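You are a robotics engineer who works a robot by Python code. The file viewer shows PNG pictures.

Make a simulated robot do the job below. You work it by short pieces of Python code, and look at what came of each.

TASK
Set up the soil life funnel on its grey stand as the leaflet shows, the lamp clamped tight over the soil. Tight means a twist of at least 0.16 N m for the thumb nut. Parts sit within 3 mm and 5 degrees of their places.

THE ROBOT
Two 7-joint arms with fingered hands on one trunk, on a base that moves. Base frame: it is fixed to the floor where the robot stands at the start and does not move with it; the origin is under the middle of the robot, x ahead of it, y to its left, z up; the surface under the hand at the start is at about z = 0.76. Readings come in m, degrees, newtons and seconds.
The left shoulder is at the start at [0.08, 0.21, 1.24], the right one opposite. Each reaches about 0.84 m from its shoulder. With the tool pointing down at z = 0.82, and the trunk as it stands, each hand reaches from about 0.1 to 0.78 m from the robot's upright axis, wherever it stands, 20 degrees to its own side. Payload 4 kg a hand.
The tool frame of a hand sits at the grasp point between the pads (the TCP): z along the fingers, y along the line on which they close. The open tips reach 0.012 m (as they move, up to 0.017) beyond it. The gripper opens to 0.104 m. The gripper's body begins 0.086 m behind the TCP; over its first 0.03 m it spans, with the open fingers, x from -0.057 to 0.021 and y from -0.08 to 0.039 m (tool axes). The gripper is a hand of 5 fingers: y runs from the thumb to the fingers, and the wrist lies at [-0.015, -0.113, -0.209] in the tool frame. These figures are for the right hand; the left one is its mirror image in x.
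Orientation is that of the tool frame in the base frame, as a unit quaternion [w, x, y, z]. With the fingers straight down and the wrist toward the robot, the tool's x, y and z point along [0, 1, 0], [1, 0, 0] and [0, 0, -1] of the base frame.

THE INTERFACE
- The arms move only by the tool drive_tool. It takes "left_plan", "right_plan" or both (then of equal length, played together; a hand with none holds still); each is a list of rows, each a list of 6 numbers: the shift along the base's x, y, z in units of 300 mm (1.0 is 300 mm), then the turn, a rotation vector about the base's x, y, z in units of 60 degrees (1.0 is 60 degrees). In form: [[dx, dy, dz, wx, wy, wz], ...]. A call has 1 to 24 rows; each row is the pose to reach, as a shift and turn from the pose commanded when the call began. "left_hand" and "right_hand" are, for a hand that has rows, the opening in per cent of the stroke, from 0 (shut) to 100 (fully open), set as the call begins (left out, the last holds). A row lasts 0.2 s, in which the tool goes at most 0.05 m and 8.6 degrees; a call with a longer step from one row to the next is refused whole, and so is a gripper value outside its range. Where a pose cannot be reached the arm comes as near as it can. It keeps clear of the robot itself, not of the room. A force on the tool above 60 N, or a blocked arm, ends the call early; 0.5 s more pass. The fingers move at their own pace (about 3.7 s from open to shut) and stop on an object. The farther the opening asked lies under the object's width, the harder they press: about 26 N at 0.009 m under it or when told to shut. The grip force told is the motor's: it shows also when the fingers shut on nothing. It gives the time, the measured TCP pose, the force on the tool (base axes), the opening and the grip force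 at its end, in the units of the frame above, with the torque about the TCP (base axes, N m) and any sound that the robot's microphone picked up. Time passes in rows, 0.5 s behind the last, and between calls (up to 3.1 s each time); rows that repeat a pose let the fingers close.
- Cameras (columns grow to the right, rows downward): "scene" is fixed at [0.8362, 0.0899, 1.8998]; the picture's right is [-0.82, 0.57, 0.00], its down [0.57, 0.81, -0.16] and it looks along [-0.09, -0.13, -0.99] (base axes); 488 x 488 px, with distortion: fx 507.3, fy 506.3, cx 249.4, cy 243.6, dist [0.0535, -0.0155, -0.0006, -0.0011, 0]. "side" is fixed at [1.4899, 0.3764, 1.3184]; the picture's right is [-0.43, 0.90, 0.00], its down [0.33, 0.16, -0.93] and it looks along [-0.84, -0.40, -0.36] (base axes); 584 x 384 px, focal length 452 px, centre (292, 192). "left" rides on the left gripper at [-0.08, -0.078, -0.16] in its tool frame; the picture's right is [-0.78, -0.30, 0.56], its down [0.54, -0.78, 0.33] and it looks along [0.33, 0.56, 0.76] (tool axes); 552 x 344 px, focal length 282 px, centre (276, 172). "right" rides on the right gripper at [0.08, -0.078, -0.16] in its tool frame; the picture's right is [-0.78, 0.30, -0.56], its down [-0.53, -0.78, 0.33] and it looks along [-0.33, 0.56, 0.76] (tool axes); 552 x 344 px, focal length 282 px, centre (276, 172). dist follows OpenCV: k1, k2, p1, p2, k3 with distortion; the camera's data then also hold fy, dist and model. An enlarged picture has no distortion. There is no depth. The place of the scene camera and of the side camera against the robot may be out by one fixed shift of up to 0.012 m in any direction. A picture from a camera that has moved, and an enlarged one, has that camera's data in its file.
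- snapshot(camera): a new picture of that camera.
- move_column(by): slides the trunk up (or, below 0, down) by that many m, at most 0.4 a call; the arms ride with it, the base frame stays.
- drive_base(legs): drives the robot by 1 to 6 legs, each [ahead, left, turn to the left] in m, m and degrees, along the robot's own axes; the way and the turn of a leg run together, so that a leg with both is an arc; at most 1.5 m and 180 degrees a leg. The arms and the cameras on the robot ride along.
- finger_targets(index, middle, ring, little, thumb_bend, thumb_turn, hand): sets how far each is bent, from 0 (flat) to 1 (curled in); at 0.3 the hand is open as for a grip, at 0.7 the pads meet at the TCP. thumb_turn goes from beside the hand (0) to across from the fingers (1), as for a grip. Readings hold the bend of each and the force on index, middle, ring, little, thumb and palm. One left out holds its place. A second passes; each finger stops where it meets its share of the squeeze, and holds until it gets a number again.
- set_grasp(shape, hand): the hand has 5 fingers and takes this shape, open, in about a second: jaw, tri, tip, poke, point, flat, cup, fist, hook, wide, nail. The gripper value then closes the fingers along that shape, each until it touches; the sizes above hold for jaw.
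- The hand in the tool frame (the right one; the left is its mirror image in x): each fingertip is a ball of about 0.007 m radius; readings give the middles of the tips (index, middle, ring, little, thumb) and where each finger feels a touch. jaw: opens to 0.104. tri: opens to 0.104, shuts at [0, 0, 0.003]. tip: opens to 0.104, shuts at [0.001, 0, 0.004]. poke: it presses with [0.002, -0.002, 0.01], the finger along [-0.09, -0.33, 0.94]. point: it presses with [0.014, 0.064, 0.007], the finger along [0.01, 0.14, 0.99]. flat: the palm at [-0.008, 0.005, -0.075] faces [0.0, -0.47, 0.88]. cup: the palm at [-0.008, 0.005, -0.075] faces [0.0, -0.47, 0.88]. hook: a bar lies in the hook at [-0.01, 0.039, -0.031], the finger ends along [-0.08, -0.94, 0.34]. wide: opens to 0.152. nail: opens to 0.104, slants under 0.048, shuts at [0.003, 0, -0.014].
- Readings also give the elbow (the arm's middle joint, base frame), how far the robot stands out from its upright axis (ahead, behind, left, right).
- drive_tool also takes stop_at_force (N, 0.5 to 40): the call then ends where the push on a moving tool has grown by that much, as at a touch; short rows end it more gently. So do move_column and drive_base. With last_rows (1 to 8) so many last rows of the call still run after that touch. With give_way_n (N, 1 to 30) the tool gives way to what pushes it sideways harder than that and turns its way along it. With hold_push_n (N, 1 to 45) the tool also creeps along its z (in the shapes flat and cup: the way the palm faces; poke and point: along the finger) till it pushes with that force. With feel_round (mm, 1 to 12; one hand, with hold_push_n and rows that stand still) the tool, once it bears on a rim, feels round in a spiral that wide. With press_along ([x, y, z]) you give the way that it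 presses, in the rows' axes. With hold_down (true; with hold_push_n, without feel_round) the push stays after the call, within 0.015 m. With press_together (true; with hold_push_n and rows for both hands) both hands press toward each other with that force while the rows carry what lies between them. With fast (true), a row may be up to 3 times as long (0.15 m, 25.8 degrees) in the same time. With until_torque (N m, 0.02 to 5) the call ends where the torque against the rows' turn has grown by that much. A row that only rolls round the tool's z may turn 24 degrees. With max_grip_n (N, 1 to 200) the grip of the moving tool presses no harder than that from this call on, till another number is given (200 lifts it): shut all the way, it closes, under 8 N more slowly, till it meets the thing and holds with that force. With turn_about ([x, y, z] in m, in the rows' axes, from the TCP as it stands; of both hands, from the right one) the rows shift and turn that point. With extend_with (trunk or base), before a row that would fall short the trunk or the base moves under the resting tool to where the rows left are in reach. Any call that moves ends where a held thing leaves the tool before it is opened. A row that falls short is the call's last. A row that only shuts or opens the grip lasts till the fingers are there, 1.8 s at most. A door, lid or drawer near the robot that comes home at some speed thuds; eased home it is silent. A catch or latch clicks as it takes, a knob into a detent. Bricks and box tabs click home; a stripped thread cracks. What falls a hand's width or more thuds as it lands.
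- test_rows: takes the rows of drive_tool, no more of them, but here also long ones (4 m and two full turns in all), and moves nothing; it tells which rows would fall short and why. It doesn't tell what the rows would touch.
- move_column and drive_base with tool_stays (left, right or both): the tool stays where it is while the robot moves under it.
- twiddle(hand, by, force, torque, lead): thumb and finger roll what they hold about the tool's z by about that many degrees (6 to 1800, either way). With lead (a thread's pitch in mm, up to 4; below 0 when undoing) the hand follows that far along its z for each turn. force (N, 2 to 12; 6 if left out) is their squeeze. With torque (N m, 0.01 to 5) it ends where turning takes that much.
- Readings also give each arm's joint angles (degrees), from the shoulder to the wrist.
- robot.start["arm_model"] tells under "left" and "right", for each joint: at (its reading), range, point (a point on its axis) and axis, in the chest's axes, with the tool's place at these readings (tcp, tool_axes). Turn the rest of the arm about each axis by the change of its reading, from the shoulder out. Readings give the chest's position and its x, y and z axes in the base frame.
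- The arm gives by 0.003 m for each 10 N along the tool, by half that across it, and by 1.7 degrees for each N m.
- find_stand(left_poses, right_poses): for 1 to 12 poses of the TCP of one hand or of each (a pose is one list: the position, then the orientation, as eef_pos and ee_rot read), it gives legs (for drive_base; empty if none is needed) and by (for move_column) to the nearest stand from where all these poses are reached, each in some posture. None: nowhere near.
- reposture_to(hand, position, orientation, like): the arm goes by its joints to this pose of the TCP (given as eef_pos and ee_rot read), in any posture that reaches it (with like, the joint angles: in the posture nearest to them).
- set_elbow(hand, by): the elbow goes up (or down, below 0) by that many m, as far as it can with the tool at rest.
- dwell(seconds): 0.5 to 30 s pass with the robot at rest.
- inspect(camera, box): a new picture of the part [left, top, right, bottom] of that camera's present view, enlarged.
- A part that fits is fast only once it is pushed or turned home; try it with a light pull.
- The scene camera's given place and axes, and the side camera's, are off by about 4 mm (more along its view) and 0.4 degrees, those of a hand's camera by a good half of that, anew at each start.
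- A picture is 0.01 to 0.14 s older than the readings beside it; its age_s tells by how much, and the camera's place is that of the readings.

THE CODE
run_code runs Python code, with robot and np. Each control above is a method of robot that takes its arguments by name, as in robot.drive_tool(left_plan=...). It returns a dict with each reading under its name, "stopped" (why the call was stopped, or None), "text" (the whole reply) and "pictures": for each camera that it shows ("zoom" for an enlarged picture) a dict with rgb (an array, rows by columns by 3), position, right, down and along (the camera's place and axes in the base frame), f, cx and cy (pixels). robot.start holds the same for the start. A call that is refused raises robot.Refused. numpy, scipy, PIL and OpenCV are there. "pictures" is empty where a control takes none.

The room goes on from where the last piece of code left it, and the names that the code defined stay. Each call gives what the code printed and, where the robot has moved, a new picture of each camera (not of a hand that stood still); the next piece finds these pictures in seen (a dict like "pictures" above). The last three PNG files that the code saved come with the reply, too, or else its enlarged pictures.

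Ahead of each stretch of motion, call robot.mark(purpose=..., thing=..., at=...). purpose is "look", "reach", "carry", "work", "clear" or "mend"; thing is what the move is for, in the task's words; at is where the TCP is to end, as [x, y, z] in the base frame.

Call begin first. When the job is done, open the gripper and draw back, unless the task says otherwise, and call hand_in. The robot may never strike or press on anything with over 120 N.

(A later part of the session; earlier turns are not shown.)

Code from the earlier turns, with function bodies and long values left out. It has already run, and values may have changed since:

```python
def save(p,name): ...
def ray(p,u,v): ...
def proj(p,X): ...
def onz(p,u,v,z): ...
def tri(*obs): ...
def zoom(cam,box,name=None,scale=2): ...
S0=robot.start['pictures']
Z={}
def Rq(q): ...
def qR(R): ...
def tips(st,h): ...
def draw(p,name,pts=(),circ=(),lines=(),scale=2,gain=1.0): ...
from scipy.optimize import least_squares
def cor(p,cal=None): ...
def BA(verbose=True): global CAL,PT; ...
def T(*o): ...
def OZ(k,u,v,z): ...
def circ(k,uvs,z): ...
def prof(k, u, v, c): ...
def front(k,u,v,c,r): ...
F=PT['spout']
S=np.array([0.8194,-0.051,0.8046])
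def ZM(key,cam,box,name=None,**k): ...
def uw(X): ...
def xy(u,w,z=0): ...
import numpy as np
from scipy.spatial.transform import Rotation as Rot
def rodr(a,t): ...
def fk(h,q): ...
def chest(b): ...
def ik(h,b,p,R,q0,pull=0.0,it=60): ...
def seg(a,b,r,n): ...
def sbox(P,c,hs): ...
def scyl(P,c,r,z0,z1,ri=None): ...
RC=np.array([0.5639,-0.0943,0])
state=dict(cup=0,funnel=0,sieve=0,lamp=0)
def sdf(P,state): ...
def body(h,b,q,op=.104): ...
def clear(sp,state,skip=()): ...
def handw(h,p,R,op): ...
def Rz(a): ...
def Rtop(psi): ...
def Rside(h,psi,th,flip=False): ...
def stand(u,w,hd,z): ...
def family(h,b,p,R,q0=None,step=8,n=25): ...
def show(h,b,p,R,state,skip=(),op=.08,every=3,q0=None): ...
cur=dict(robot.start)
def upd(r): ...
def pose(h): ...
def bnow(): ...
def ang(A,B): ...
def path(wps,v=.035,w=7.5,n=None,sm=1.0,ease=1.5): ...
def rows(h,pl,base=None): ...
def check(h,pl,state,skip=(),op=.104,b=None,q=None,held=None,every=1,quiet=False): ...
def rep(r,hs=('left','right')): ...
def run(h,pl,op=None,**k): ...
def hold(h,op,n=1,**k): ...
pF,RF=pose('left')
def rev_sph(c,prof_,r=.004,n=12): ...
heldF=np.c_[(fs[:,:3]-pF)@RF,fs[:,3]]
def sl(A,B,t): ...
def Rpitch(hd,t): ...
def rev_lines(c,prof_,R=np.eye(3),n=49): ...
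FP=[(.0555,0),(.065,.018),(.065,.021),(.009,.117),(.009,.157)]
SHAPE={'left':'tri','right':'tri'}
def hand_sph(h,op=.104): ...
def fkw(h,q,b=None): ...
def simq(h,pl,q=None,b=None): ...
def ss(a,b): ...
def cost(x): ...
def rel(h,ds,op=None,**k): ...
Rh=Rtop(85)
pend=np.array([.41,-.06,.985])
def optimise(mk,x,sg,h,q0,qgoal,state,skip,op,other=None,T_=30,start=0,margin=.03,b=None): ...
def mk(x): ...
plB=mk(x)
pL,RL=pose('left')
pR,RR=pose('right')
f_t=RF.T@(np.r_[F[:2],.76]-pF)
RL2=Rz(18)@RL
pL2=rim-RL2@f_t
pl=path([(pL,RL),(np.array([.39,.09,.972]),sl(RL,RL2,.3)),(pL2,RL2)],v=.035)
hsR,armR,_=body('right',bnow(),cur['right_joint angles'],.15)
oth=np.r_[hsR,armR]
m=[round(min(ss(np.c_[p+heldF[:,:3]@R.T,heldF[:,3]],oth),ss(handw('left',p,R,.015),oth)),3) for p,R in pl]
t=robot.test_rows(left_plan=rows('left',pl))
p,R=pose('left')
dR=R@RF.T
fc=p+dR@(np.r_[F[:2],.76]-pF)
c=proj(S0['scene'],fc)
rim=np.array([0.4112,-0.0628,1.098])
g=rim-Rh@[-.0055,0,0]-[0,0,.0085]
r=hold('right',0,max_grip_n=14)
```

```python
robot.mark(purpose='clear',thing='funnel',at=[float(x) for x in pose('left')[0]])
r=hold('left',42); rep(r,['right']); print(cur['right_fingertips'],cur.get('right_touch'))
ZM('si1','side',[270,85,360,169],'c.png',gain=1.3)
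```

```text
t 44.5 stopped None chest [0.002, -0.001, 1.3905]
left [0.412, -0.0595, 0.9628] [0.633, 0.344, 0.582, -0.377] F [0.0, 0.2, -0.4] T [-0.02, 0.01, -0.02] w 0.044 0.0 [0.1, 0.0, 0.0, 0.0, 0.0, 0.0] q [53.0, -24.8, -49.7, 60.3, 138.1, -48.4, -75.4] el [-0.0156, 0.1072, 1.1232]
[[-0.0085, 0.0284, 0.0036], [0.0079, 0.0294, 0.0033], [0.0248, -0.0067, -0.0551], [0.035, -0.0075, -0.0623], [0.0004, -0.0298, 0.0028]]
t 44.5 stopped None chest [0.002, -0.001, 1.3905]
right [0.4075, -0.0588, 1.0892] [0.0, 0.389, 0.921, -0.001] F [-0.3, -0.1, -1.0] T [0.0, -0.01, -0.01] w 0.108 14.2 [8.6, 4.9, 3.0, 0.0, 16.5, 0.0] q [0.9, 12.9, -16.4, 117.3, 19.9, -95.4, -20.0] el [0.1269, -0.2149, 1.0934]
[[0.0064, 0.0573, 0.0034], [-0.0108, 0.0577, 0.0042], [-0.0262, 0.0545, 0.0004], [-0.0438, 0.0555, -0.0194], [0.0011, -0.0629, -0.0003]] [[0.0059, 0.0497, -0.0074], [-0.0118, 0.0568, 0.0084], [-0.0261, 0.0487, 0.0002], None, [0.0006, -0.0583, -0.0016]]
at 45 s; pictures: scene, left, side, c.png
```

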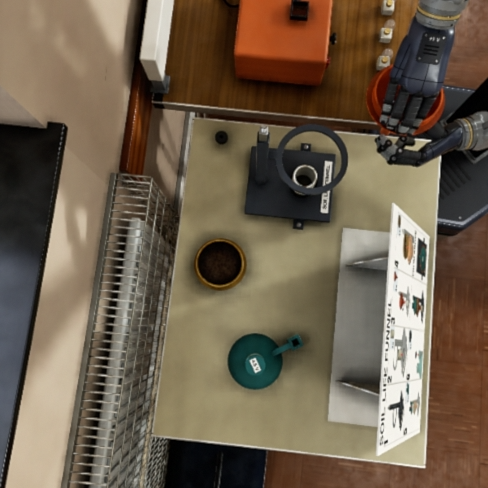

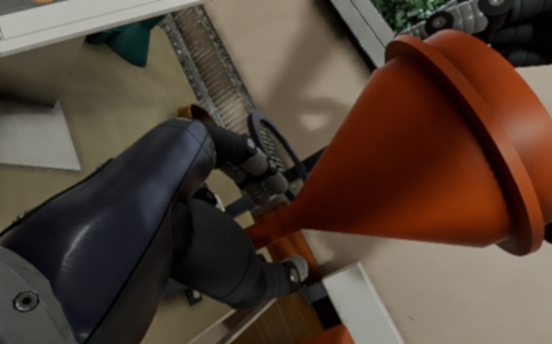

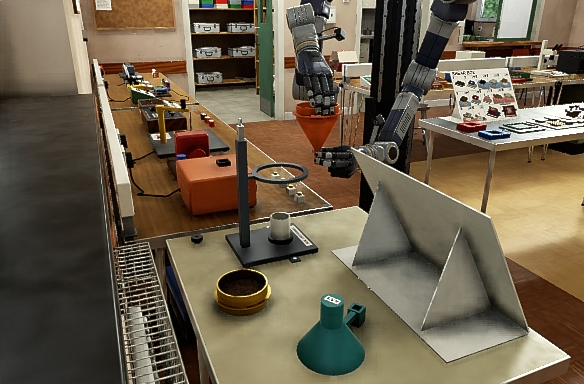

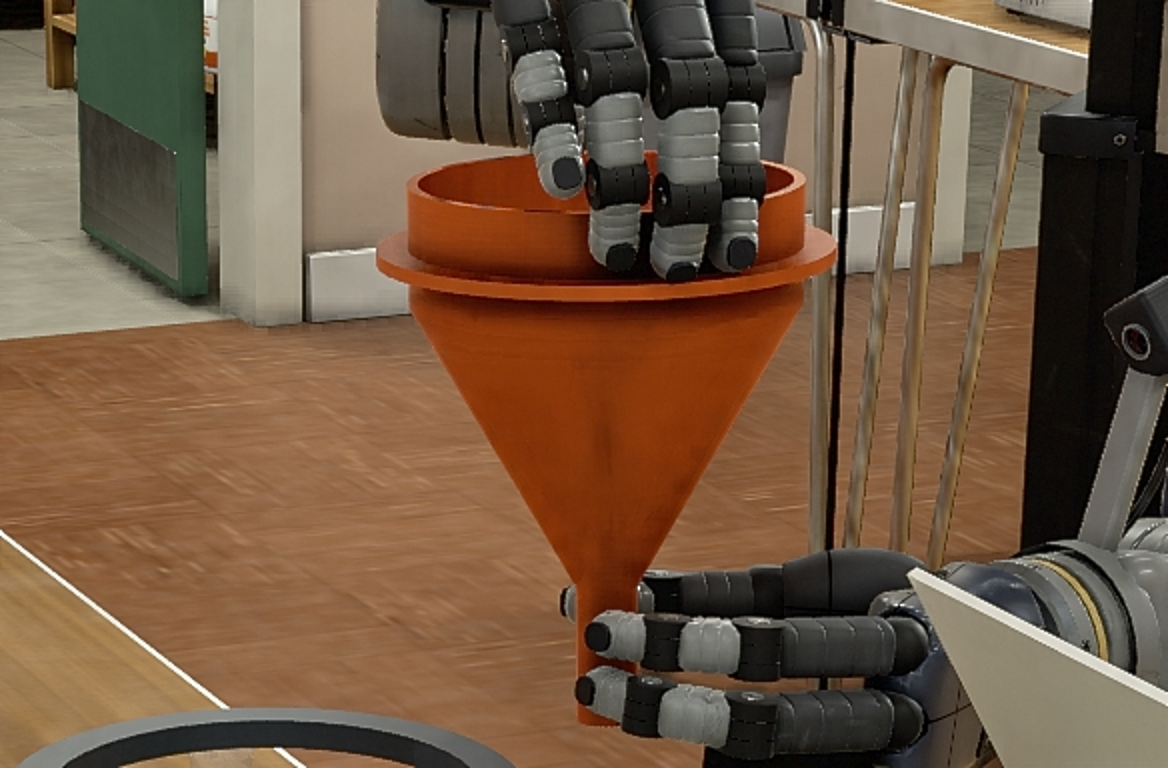

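```python
pL,RL=pose('left'); pR,RR=pose('right')
rim=np.array([0.4098,-0.0645,1.0965]); rim_t=RR.T@(rim-pR); print(rim_t)
Rh2=Rtop(90)
tg=np.r_[RC[:2],1.007]-Rh2@rim_t
Rl=Rpitch(-10,90)
n=19
plL=path([(pL,RL),(pL-.06*RL[:,2]*[1,1,0],RL),(np.array([.38,.12,1.04]),sl(RL,Rl,.3)),(np.array([.47,.22,1.14]),Rl)],n=n,w=8.4)
plR=path([(pR,RR),(pR+[0,0,.05],RR),(np.r_[tg[:2],pR[2]+.052],Rh2),(tg,Rh2)],n=n,v=.025)
fs=rev_sph(rim,[(.0555,1.093),(.065,1.077),(.0555,1.06),(.033,1.022),(.009,.98),(.009,.943)],n=20); heldR=np.c_[(fs[:,:3]-pR)@RR,fs[:,3]]
check('left',plL,state,op=.045,every=3); check('right',plR,state,op=.11,held=heldR,every=2)
m=[round(ss(np.r_[np.c_[b[0]+heldR[:,:3]@b[1].T,heldR[:,3]],handw('right',*b,.11)],handw('left',*a,.044)),3) for a,b in zip(plL,plR)];print(m)
t=robot.test_rows(left_plan=rows('left',plL),right_plan=rows('right',plR));print(t['text'])
assert t['text'].startswith('every') and min(m)>.005
robot.mark(purpose='carry',thing='funnel',at=[float(x) for x in tg-[0,0,.028]])
r=upd(robot.drive_tool(left_plan=rows('left',plL),right_plan=rows('right',plR))); rep(r)
p,R=pose('right'); fc=p+R@rim_t; print(fc)
FU=[(.0555,0),(.065,-.0185),(.065,-.022),(.0555,-.036),(.009,-.117),(.009,-.157)]
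LN=rev_lines(fc,FU)+rev_lines([RC[0],RC[1],.957],[(.057,0),(.069,0)])
ZM('si1','side',[230,135,330,225],'c.png',lines=LN,gain=1.3)
ZM('sc1','scene',[270,110,365,205],'a.png',lines=LN,gain=1.3)
ZM('r1','right',[130,125,370,344],'b.png',lines=LN,gain=1.5)
```

```text
[-0.0057 -0.0023 -0.0073]
0 [ 0.407 -0.049  0.963] [ 50 -25 -46  61 137 -49 -74]  (0.063, 'ring') (0.142, 'table') 
3 [0.383 0.022 0.98 ] [ 29 -28 -20  78 125 -47 -59]  (0.069, 'leaf') (0.207, 'table') 
6 [0.381 0.095 1.025] [ 10 -30   3 101  97 -43 -32]  (0.086, 'leaf') (0.292, 'leaf') 
9 [0.398 0.14  1.06 ] [  1 -22  18 114  65 -54  -9]  (0.109, 'leaf') (0.331, 'leaf') 
12 [0.425 0.17  1.09 ] [ -3  -5  24 120  41 -76  -3]  (0.12, 'leaf') (0.343, 'leaf') 
15 [0.451 0.199 1.119] [ -5  14  21 119  21 -96 -10]  (0.133, 'leaf') (0.332, 'leaf') 
18 [0.47 0.22 1.14] [  -4   25   15  115    7 -104  -18]  (0.144, 'leaf') (0.292, 'leaf') 
rows 19 worst (0.063, 'ring') elbow [0.187 0.197 1.11 ]
0 [ 0.408 -0.059  1.097] [  1  14 -16 117  20 -96 -19]  (0.113, 'leaf') (0.216, 'box') (0.079, 'ring')
2 [ 0.41  -0.059  1.131] [   0   21  -16  119   23 -103  -16]  (0.134, 'leaf') (0.214, 'box') (0.081, 'ring')
4 [ 0.445 -0.066  1.14 ] [   1   27  -14  112   26 -103  -18]  (0.132, 'leaf') (0.208, 'box') (0.054, 'ring')
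6 [ 0.482 -0.073  1.14 ] [   2   32  -13  103   28 -101  -22]  (0.123, 'post') (0.207, 'box') (0.034, 'ring')
8 [ 0.52  -0.081  1.141] [  3  37 -12  94  30 -98 -26]  (0.101, 'post') (0.21, 'box') (0.035, 'ring')
10 [ 0.556 -0.088  1.136] [  4  42 -11  85  31 -95 -30]  (0.085, 'post') (0.216, 'box') (0.036, 'post')
12 [ 0.561 -0.089  1.099] [  4  38 -12  82  31 -89 -34]  (0.066, 'post') (0.206, 'post') (0.02, 'post')
14 [ 0.561 -0.089  1.061] [  4  35 -12  79  30 -84 -37]  (0.051, 'post') (0.174, 'post') (0.02, 'post')
16 [ 0.561 -0.089  1.023] [  4  32 -12  76  30 -78 -40]  (0.033, 'post') (0.144, 'post') (0.02, 'post')
18 [ 0.561 -0.089  1.   ] [  4  30 -12  74  30 -75 -41]  (0.032, 'post') (0.128, 'post') (0.009, 'cup')
rows 19 worst (0.032, 'post') elbow [ 0.213 -0.225  1.122]
[0.013, 0.025, 0.054, 0.084, 0.112, 0.133, 0.151, 0.169, 0.182, 0.193, 0.203, 0.205, 0.208, 0.215, 0.226, 0.237, 0.241, 0.243, 0.244]
every row is in reach
left fingertips at the last pose, as now bent (base frame): [[0.499, 0.206, 1.137], [0.502, 0.221, 1.137], [0.469, 0.245, 1.196], [0.47, 0.256, 1.203], [0.442, 0.224, 1.138]]
right fingertips at the last pose, as now bent (base frame): [[0.595, -0.042, 0.997], [0.608, -0.053, 0.996], [0.617, -0.066, 1.0], [0.631, -0.076, 1.019], [0.519, -0.135, 1.0]]
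t 48.7 stopped None chest [0.0039, 0.0007, 1.3887]
left [0.4719, 0.2199, 1.1409] [0.003, 0.768, 0.64, 0.0] F [0.8, -0.2, 0.1] T [-0.01, 0.0, 0.03] w 0.044 0.0 [0.1, 0.0, 0.0, 0.1, 0.0, 0.1] q [-0.4, 24.8, 11.4, 115.7, 8.7, -104.9, -16.8] el [0.1892, 0.204, 1.1122]
right [0.5607, -0.0877, 1.0002] [0.0, 0.356, 0.934, 0.001] F [0.2, -0.2, -1.2] T [-0.02, -0.01, 0.02] w 0.1057 14.0 [7.5, 4.8, 2.7, 0.1, 14.9, 0.1] q [4.2, 29.5, -12.0, 75.1, 29.9, -75.2, -40.8] el [0.2082, -0.2252, 1.1191]
[ 0.5634 -0.0933  1.0075]
at 49 s; pictures: scene, right, left, side, c.png, a.png, b.png
```

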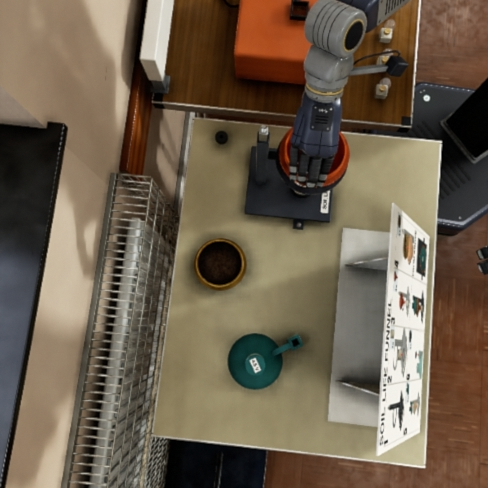

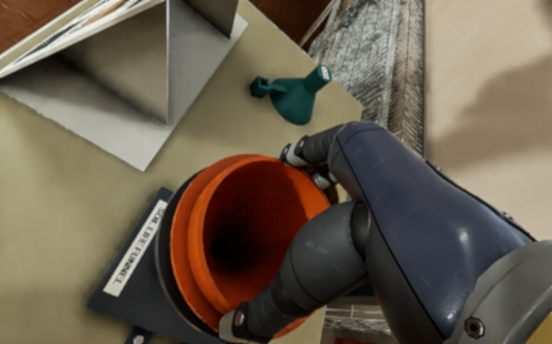

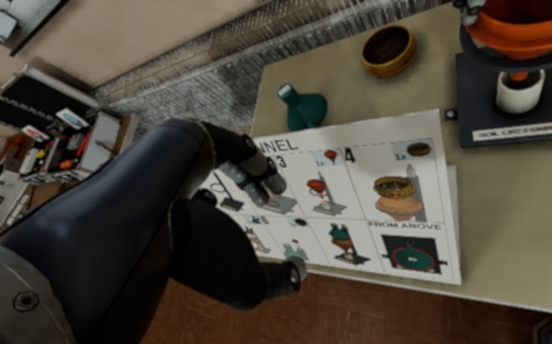

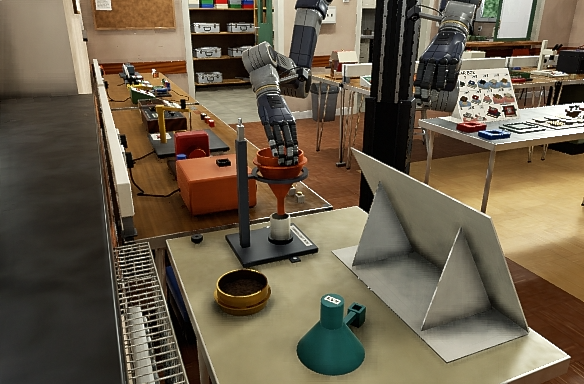

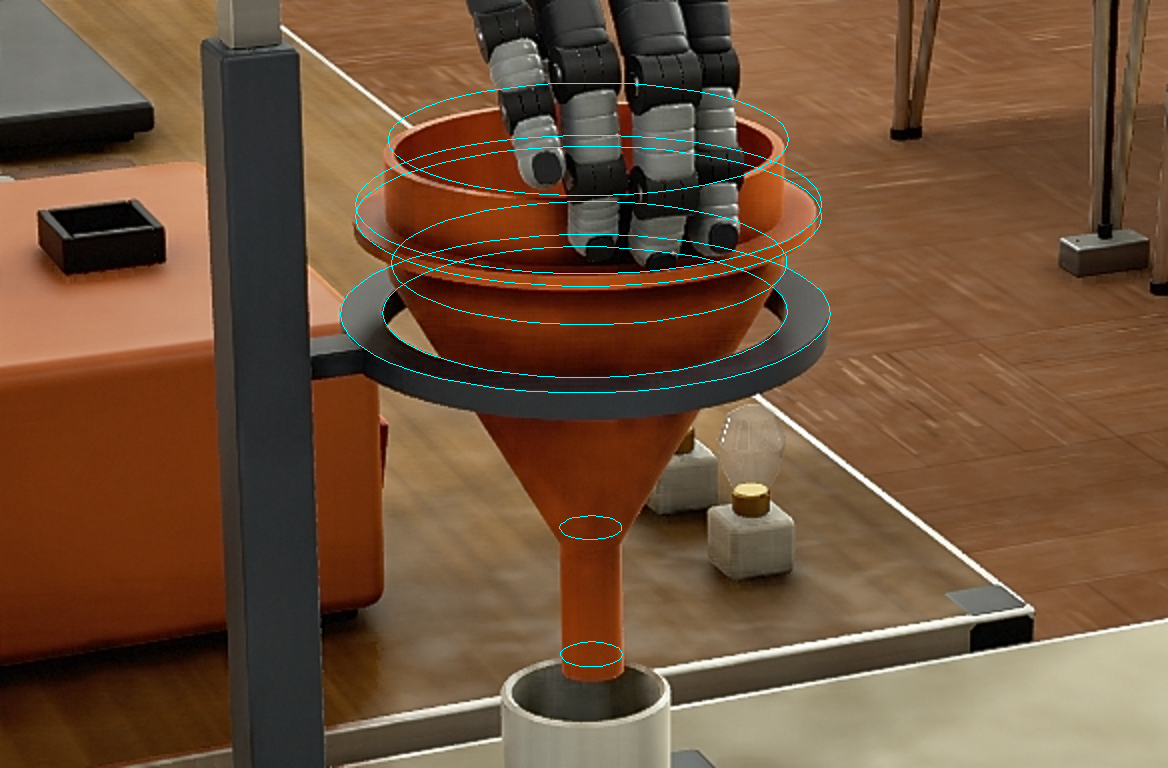

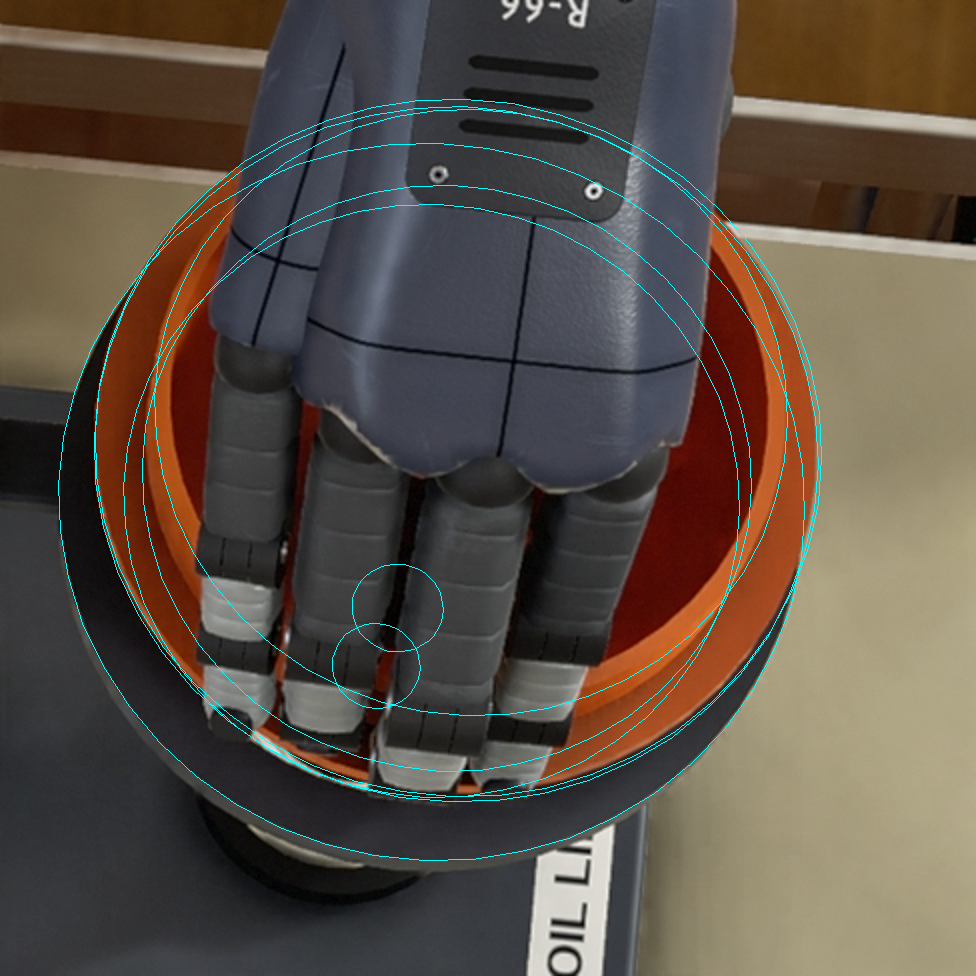

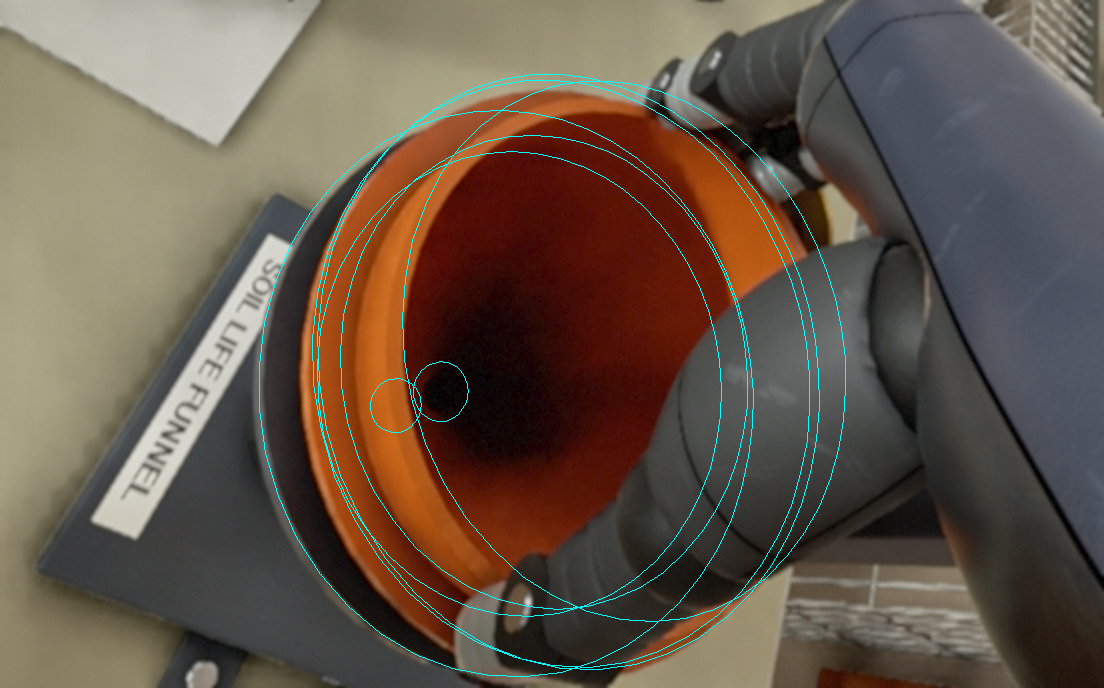

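```python
def fitrev(obs,c0,prior=np.radians(4)):
    a=np.linspace(0,2*np.pi,1441)
    def res(x):
        R=Rot.from_rotvec([x[3],x[4],0]).as_matrix(); r=[]
        for k,(rad,z),uvs in obs:
            p=cor(Z[k]); uv=proj(p,x[:3]+np.c_[rad*np.cos(a),rad*np.sin(a),0*a+z]@R.T)*2
            for u in uvs:
                i=np.argmin(((uv[:-1]-u)**2).sum(1)); t=uv[i+1]-uv[i]; t/=np.linalg.norm(t); d=np.array(u)-uv[i]; r.append((d[0]*t[1]-d[1]*t[0])/1.5)
        return np.r_[r,x[3:5]/prior]
    s=least_squares(res,np.r_[c0,0,0],x_scale=[.001]*3+[.01]*2,diff_step=None,loss='soft_l1'); print('res',np.round(s.fun,1))
    return s.x[:3],Rot.from_rotvec([s.x[3],s.x[4],0]).as_matrix()
obs=[('si1',(.0555,0),[(384,160),(785,142),(470,110),(520,198),(625,101)]),('si1',(.065,-.0185),[(355,222),(820,205)]),('si1',(.065,-.022),[(590,292),(450,280),(750,263)]),('si1',(.009,-.157),[(593,682),(562,671),(624,670)]),
('sc1',(.065,-.0185),[(96,440),(819,450),(740,240),(200,205)]),('sc1',(.065,-.022),[(590,770)]),('sc1',(.0555,0),[(785,420),(620,677)])]
fc2,Rfit=fitrev(obs,fc); print(fc2,uw(fc2-RC),np.degrees(uw(Rfit[:,2])))
LN=rev_lines(fc2,FU,Rfit)
draw(cor(Z['si1']),'a.png',lines=LN,gain=1.3);draw(cor(Z['r1']),'b.png',lines=LN,gain=1.3)
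ZM('l1','left',[440,0,552,130],'c.png',lines=LN+rev_lines([RC[0],RC[1],.957],[(.069,0),(.025,-.1175)]),gain=1.5)
```

```text
res [-3.1 -0.1 -0.3  0.3  0.5 -0.1 -1.2 -0.9 -0.1  5.1  0.  -0.5  0.3  0.2
 -0.2 -0.1  2.3  3.   0.4 -1.1  0.3 -0.4]
[ 0.5618 -0.0947  1.0037] [-0.0013 -0.0017  1.0037] [-0.299  -1.9007 57.2635]
at 49 s; pictures: a.png, b.png, c.png
```

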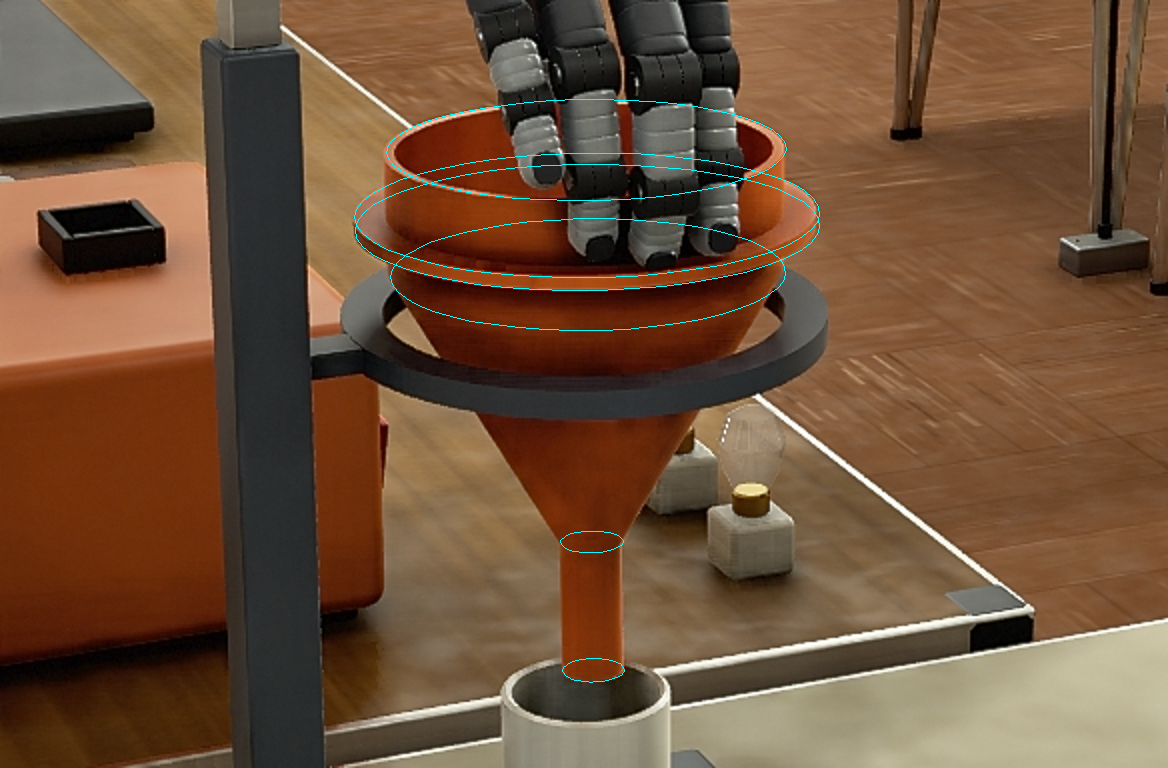

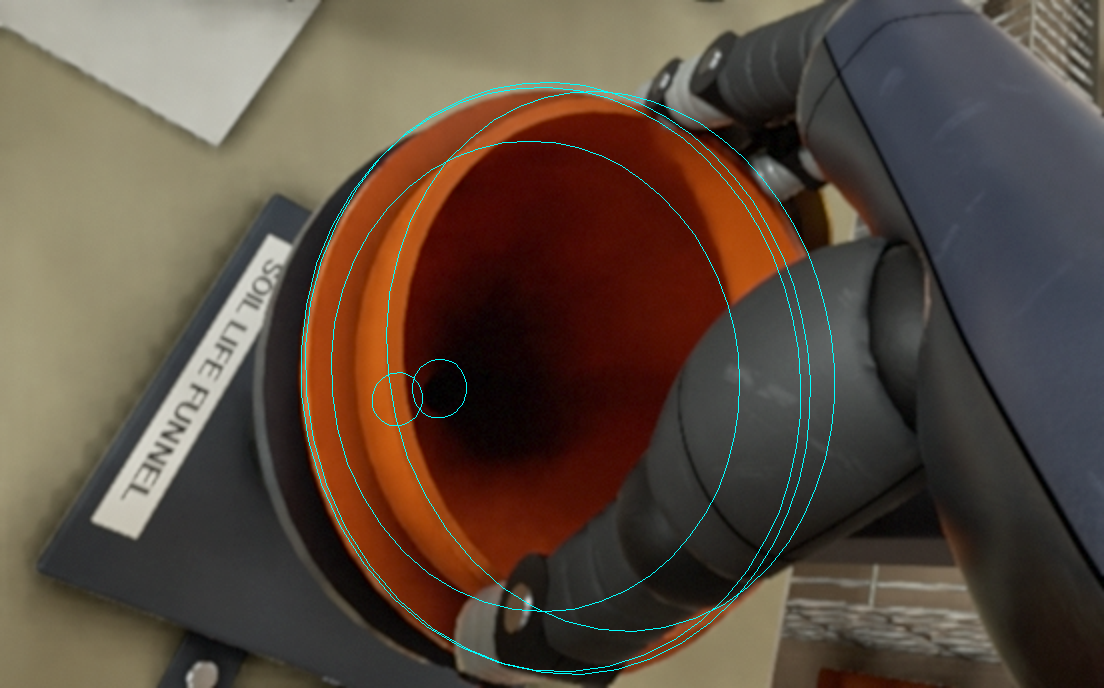

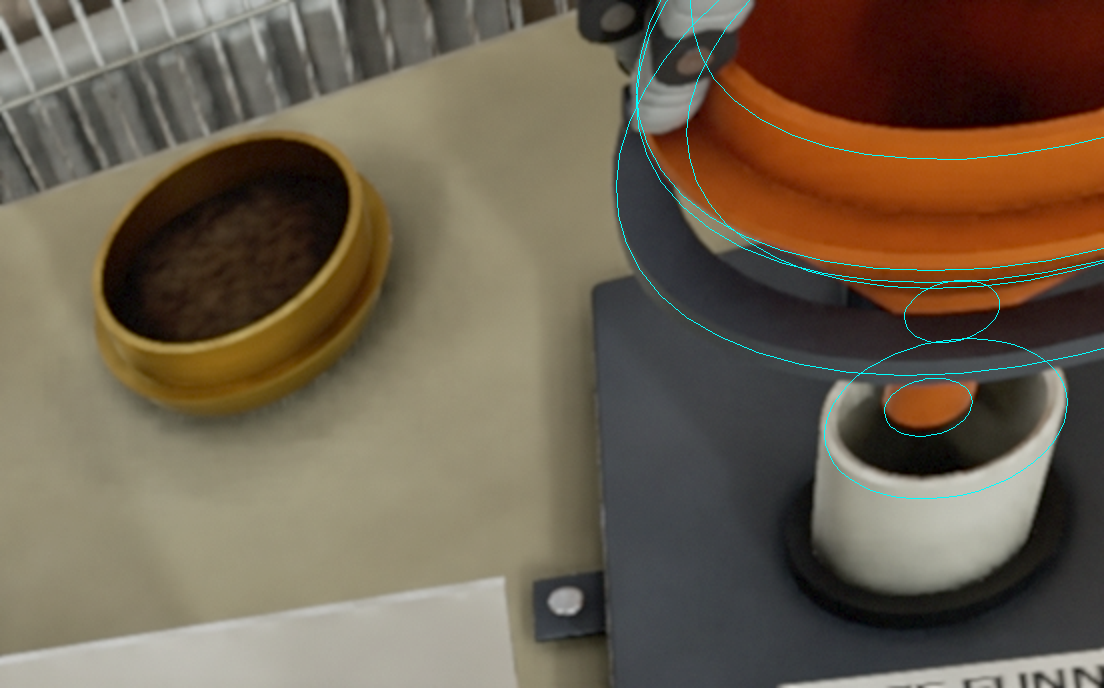

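```python
def seat(h,c_now,R_now,c_xy,drops,**k):
    p,R=pose(h); dR=R_now.T; p2=np.r_[c_xy[:2],c_now[2]]+dR@(p-c_now); w=np.degrees(Rot.from_matrix(dR).as_rotvec())
    return rel(h,[np.r_[p2-p-[0,0,z],w] for z in drops],**k)
r=seat('right',fc2,Rfit,RC,(.003,.007,.011,.015,.019,.022,.024,.0255,.027),stop_at_force=3)
LN=rev_lines([RC[0],RC[1],.979],FU[:3])
ZM('si1','side',[240,145,320,215],'c.png',lines=LN,gain=1.3)
```

```text
t 51.2 stopped stopped in row 9 (right hand): the force on the tool changed by as much as was asked; the commanded pose now lies on the row's line, as far along as the tool got chest [0.0037, 0.0008, 1.3886]
right [0.5638, -0.0888, 0.9756] [-0.005, 0.356, 0.934, -0.017] F [-0.2, 0.8, 0.2] T [-0.01, 0.08, -0.02] w 0.1057 14.0 [7.5, 5.1, 2.6, 0.0, 15.0, 0.0] q [3.5, 29.7, -12.5, 70.7, 28.7, -72.6, -41.4] el [0.2101, -0.2188, 1.1212]
 moved mm [  3.1  -1.1 -24.6]
at 51 s; pictures: scene, right, side, c.png
```

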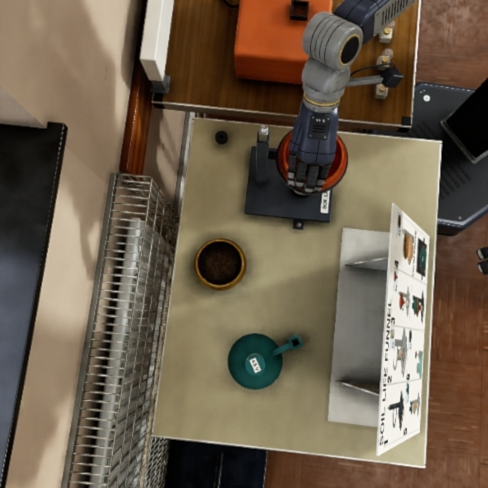

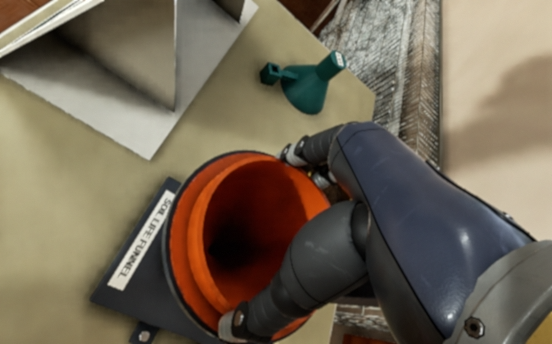

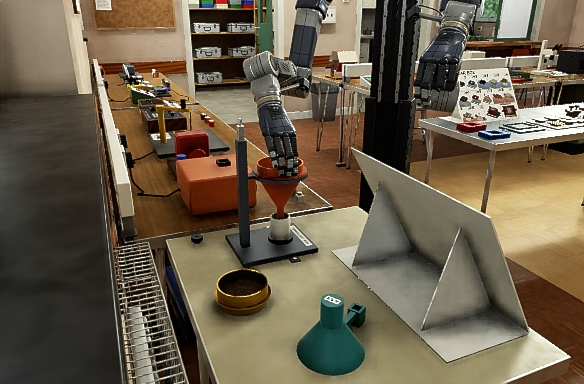

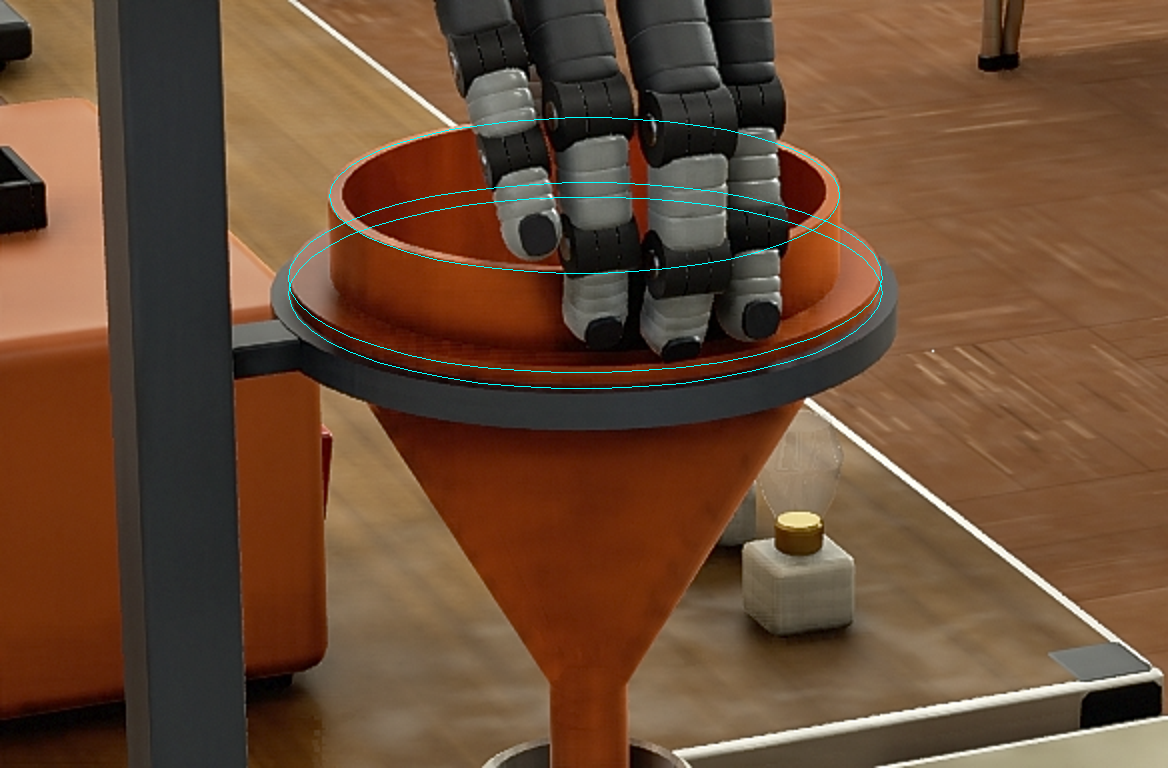

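```python
state['funnel']=1
pR,RR=pose('right'); park=np.array([.40,-.41,1.14]); Rp=Rpitch(40,80)
pl=path([(pR,RR),(pR+[-.005,0,.06],RR),(np.array([.48,-.17,1.11]),sl(RR,Rp,.4)),(park,Rp)],v=.04)
check('right',pl,state,['funnel'],op=.13,every=2)
robot.mark(purpose='clear',thing='funnel',at=[float(x) for x in park])
r=hold('right',85); r=run('right',pl)
print('white table',uw(OZ('si_rob',985,462,.75)),uw(OZ('si_rob',865,425,.75)),uw(OZ('si_rob',1168,440,.75)))
print('yellow post',uw(OZ('0side',2*164,2*148,.78)))
print('far table',uw(OZ('si_rob',493,268,.75)))
ZM('si1','side',[235,150,330,250],'c.png',lines=LN,gain=1.3)
ZM('sc_f2','scene',[272,115,358,201],'a.png',lines=rev_lines([RC[0],RC[1],.979],[(.0555,0),(.0525,0)]),gain=1.3)
```

```text
0 [ 0.562 -0.089  0.991] [  4  31 -12  72  29 -75 -40]  (0.028, 'ring') (0.12, 'post') 
2 [ 0.541 -0.107  1.052] [  6  30 -11  85  29 -86 -37]  (0.041, 'post') (0.183, 'post') 
4 [ 0.496 -0.154  1.095] [ 13  26  -8 100  32 -97 -39]  (0.049, 'post') (0.201, 'box') 
6 [ 0.464 -0.219  1.116] [  22   24   -2  106   39 -105  -45]  (0.09, 'post') (0.199, 'box') 
8 [ 0.439 -0.293  1.125] [  32   25    4  105   44 -112  -54]  (0.152, 'post') (0.195, 'box') 
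10 [ 0.415 -0.366  1.135] [  55   30   -9   99   56 -113  -57]  (0.221, 'post') (0.193, 'box') 
12 [ 0.4  -0.41  1.14] [  65   34  -14   94   62 -113  -60]  (0.225, 'box') (0.198, 'box') 
rows 13 worst (0.028, 'ring') elbow [ 0.142 -0.35   1.13 ]
t 52.7 stopped None chest [0.0036, 0.0008, 1.3887]
right [0.5639, -0.0869, 0.9752] [-0.005, 0.356, 0.934, -0.017] F [-0.4, 0.4, 0.2] T [0.02, 0.01, 0.02] w 0.1305 0.0 [0.0, 0.0, 0.1, 0.1, 0.0, 0.0] q [3.4, 29.7, -12.5, 70.6, 28.8, -72.3, -41.4] el [0.2101, -0.2188, 1.1212]
[[0.0055, 0.0714, -0.0046], [-0.0107, 0.0708, -0.0039], [-0.0273, 0.0723, -0.0072], [-0.0428, 0.069, -0.0275], [-0.0003, -0.0719, -0.0056]]
t 55.8 stopped None chest [0.0029, -0.0022, 1.3881]
right [0.4003, -0.4133, 1.1386] [0.035, 0.421, 0.903, 0.083] F [0.5, 0.6, 0.3] T [-0.01, 0.05, -0.01] w 0.1293 0.0 [0.1, 0.1, 0.1, 0.1, 0.0, 0.0] q [60.8, 33.8, -7.2, 93.4, 59.4, -115.4, -61.8] el [0.1524, -0.3455, 1.1312]
 err mm [ 0.3 -3.3 -1.4] deg 0.5
white table [-0.8052 -0.2418  0.75  ] [-0.7993 -0.4823  0.75  ] [-1.1666 -0.2308  0.75  ]
yellow post [ 0.637 -0.652  0.78 ]
far table [-1.0998 -2.2468  0.75  ]
at 56 s; pictures: scene, right, side, c.png, a.png
```

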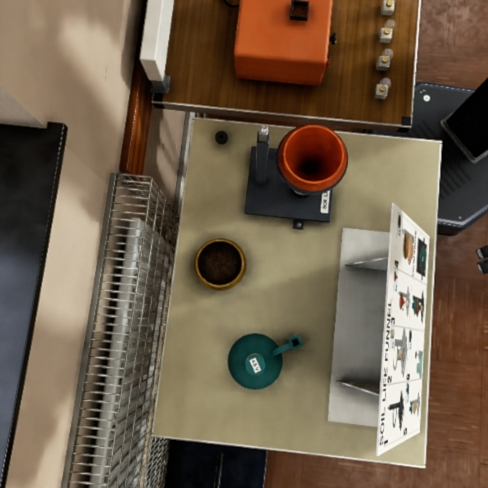

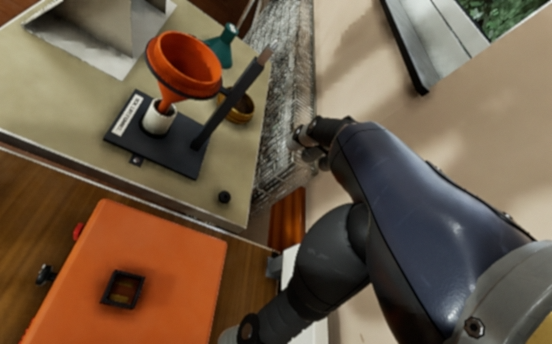

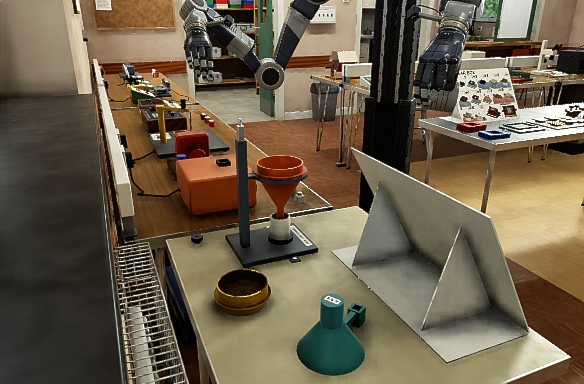

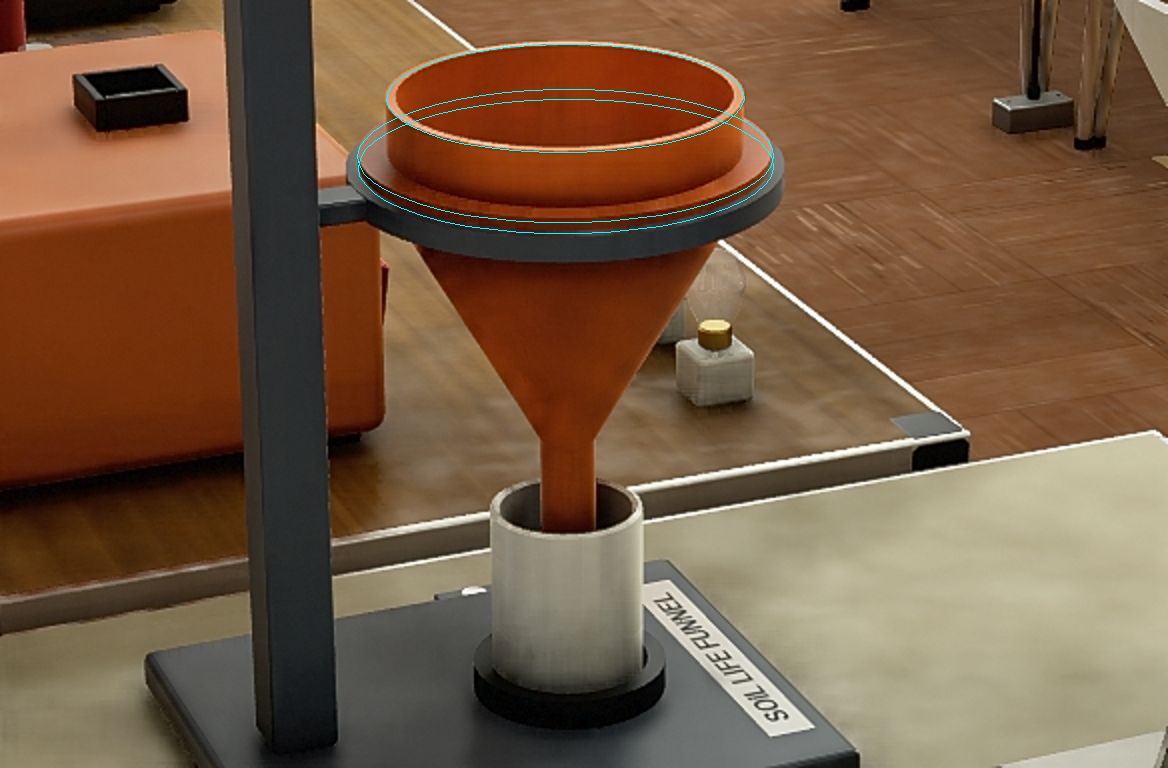

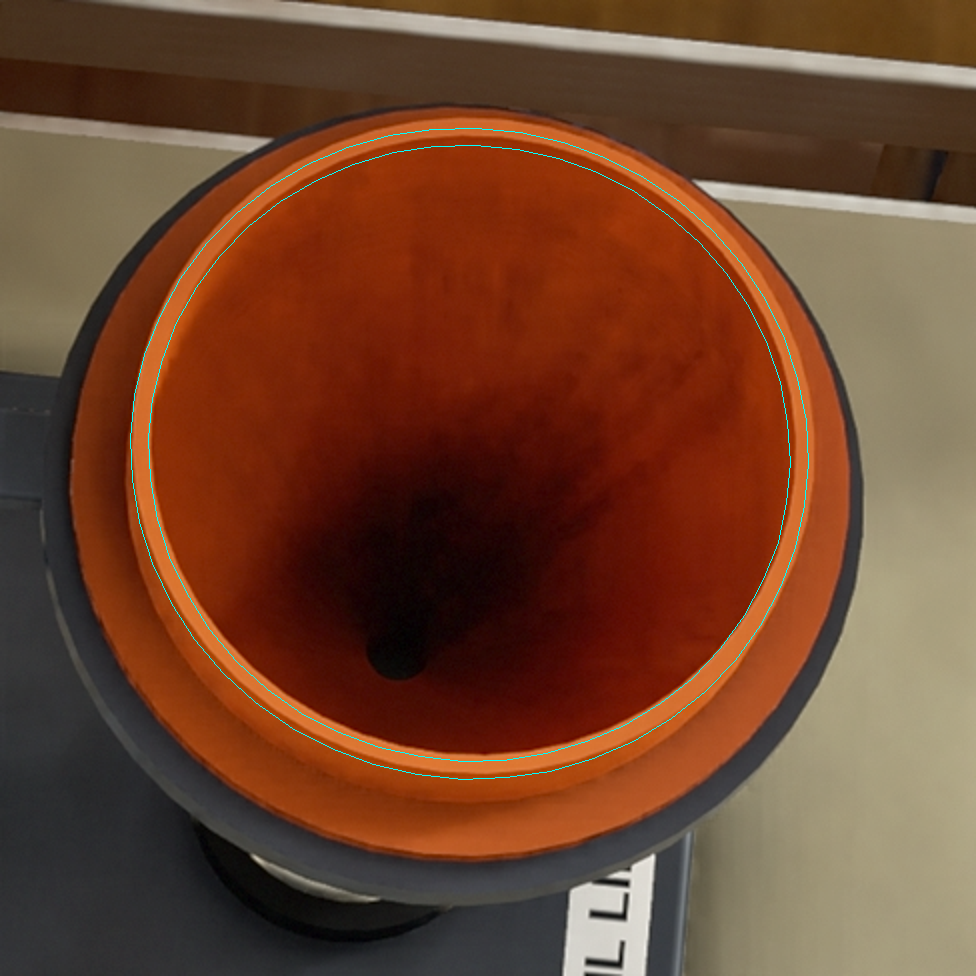

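```python
FC=circ('sc_f2',[(151,440),(794,450),(467,137),(472,754)],.979); print(FC,uw(np.r_[FC[0],0]-RC))
def leg(b,u,w,hd):
    d=xy(u,w)[:2]-np.array(b[:2]); d=(Rz(-b[2])@np.r_[d,0])[:2]; t=np.radians(hd-b[2])
    if abs(t)>1e-6: d=np.linalg.solve(np.array([[np.sin(t),-(1-np.cos(t))],[1-np.cos(t),np.sin(t)]])/t,d)
    return [float(d[0]),float(d[1]),float(np.degrees(t))],(*xy(u,w)[:2],hd)
l1,b1=leg((0,0,0),-.17,.33,-41.3); l2,b2=leg(b1,-.03,.52,-41.3); print(l1,l2)
robot.mark(purpose='reach',thing='soil sieve',at=[float(S[0]),float(S[1]),0.795])
r=upd(robot.drive_base(legs=[l1,l2])); rep(r); print(cur['robot x, y, heading'],bnow(),uw(np.r_[bnow()[:2],0]))
```

```text
(array([ 0.5627, -0.0951]), np.float64(0.0526246222700014)) [-0.0004 -0.0014  0.    ]
[-0.043639239565866274, 0.37685596854535836, -41.300000000000004] [0.14, 0.19000000000000003, 0.0]
t 60.1 stopped None chest [0.3187, 0.407, 1.3895]
left [0.8164, 0.2643, 1.1416] [0.003, 0.944, 0.33, -0.002] F [0.0, 0.4, -0.5] T [0.0, 0.0, -0.01] w 0.044 0.0 [0.0, 0.1, 0.0, 0.1, 0.0, 0.1] q [-0.4, 24.8, 11.4, 115.7, 8.8, -104.8, -16.8] el [0.591, 0.4422, 1.1083]
right [0.3489, -0.1645, 1.1394] [0.062, 0.711, 0.697, 0.064] F [-0.2, 0.0, 0.2] T [-0.06, -0.02, -0.01] w 0.1293 0.1 [0.1, 0.0, 0.0, 0.0, 0.0, 0.0] q [60.7, 33.8, -7.1, 93.6, 59.4, -115.5, -61.7] el [0.2038, 0.0509, 1.1288]
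[0.3192, 0.4105, -41.0] (np.float64(0.31666500999999997), np.float64(0.40877443999999996), np.float64(-41.08728812626824), np.float64(1.3895)) [-0.0319  0.5161  0.    ]
at 60 s; pictures: scene, right, left, side
```

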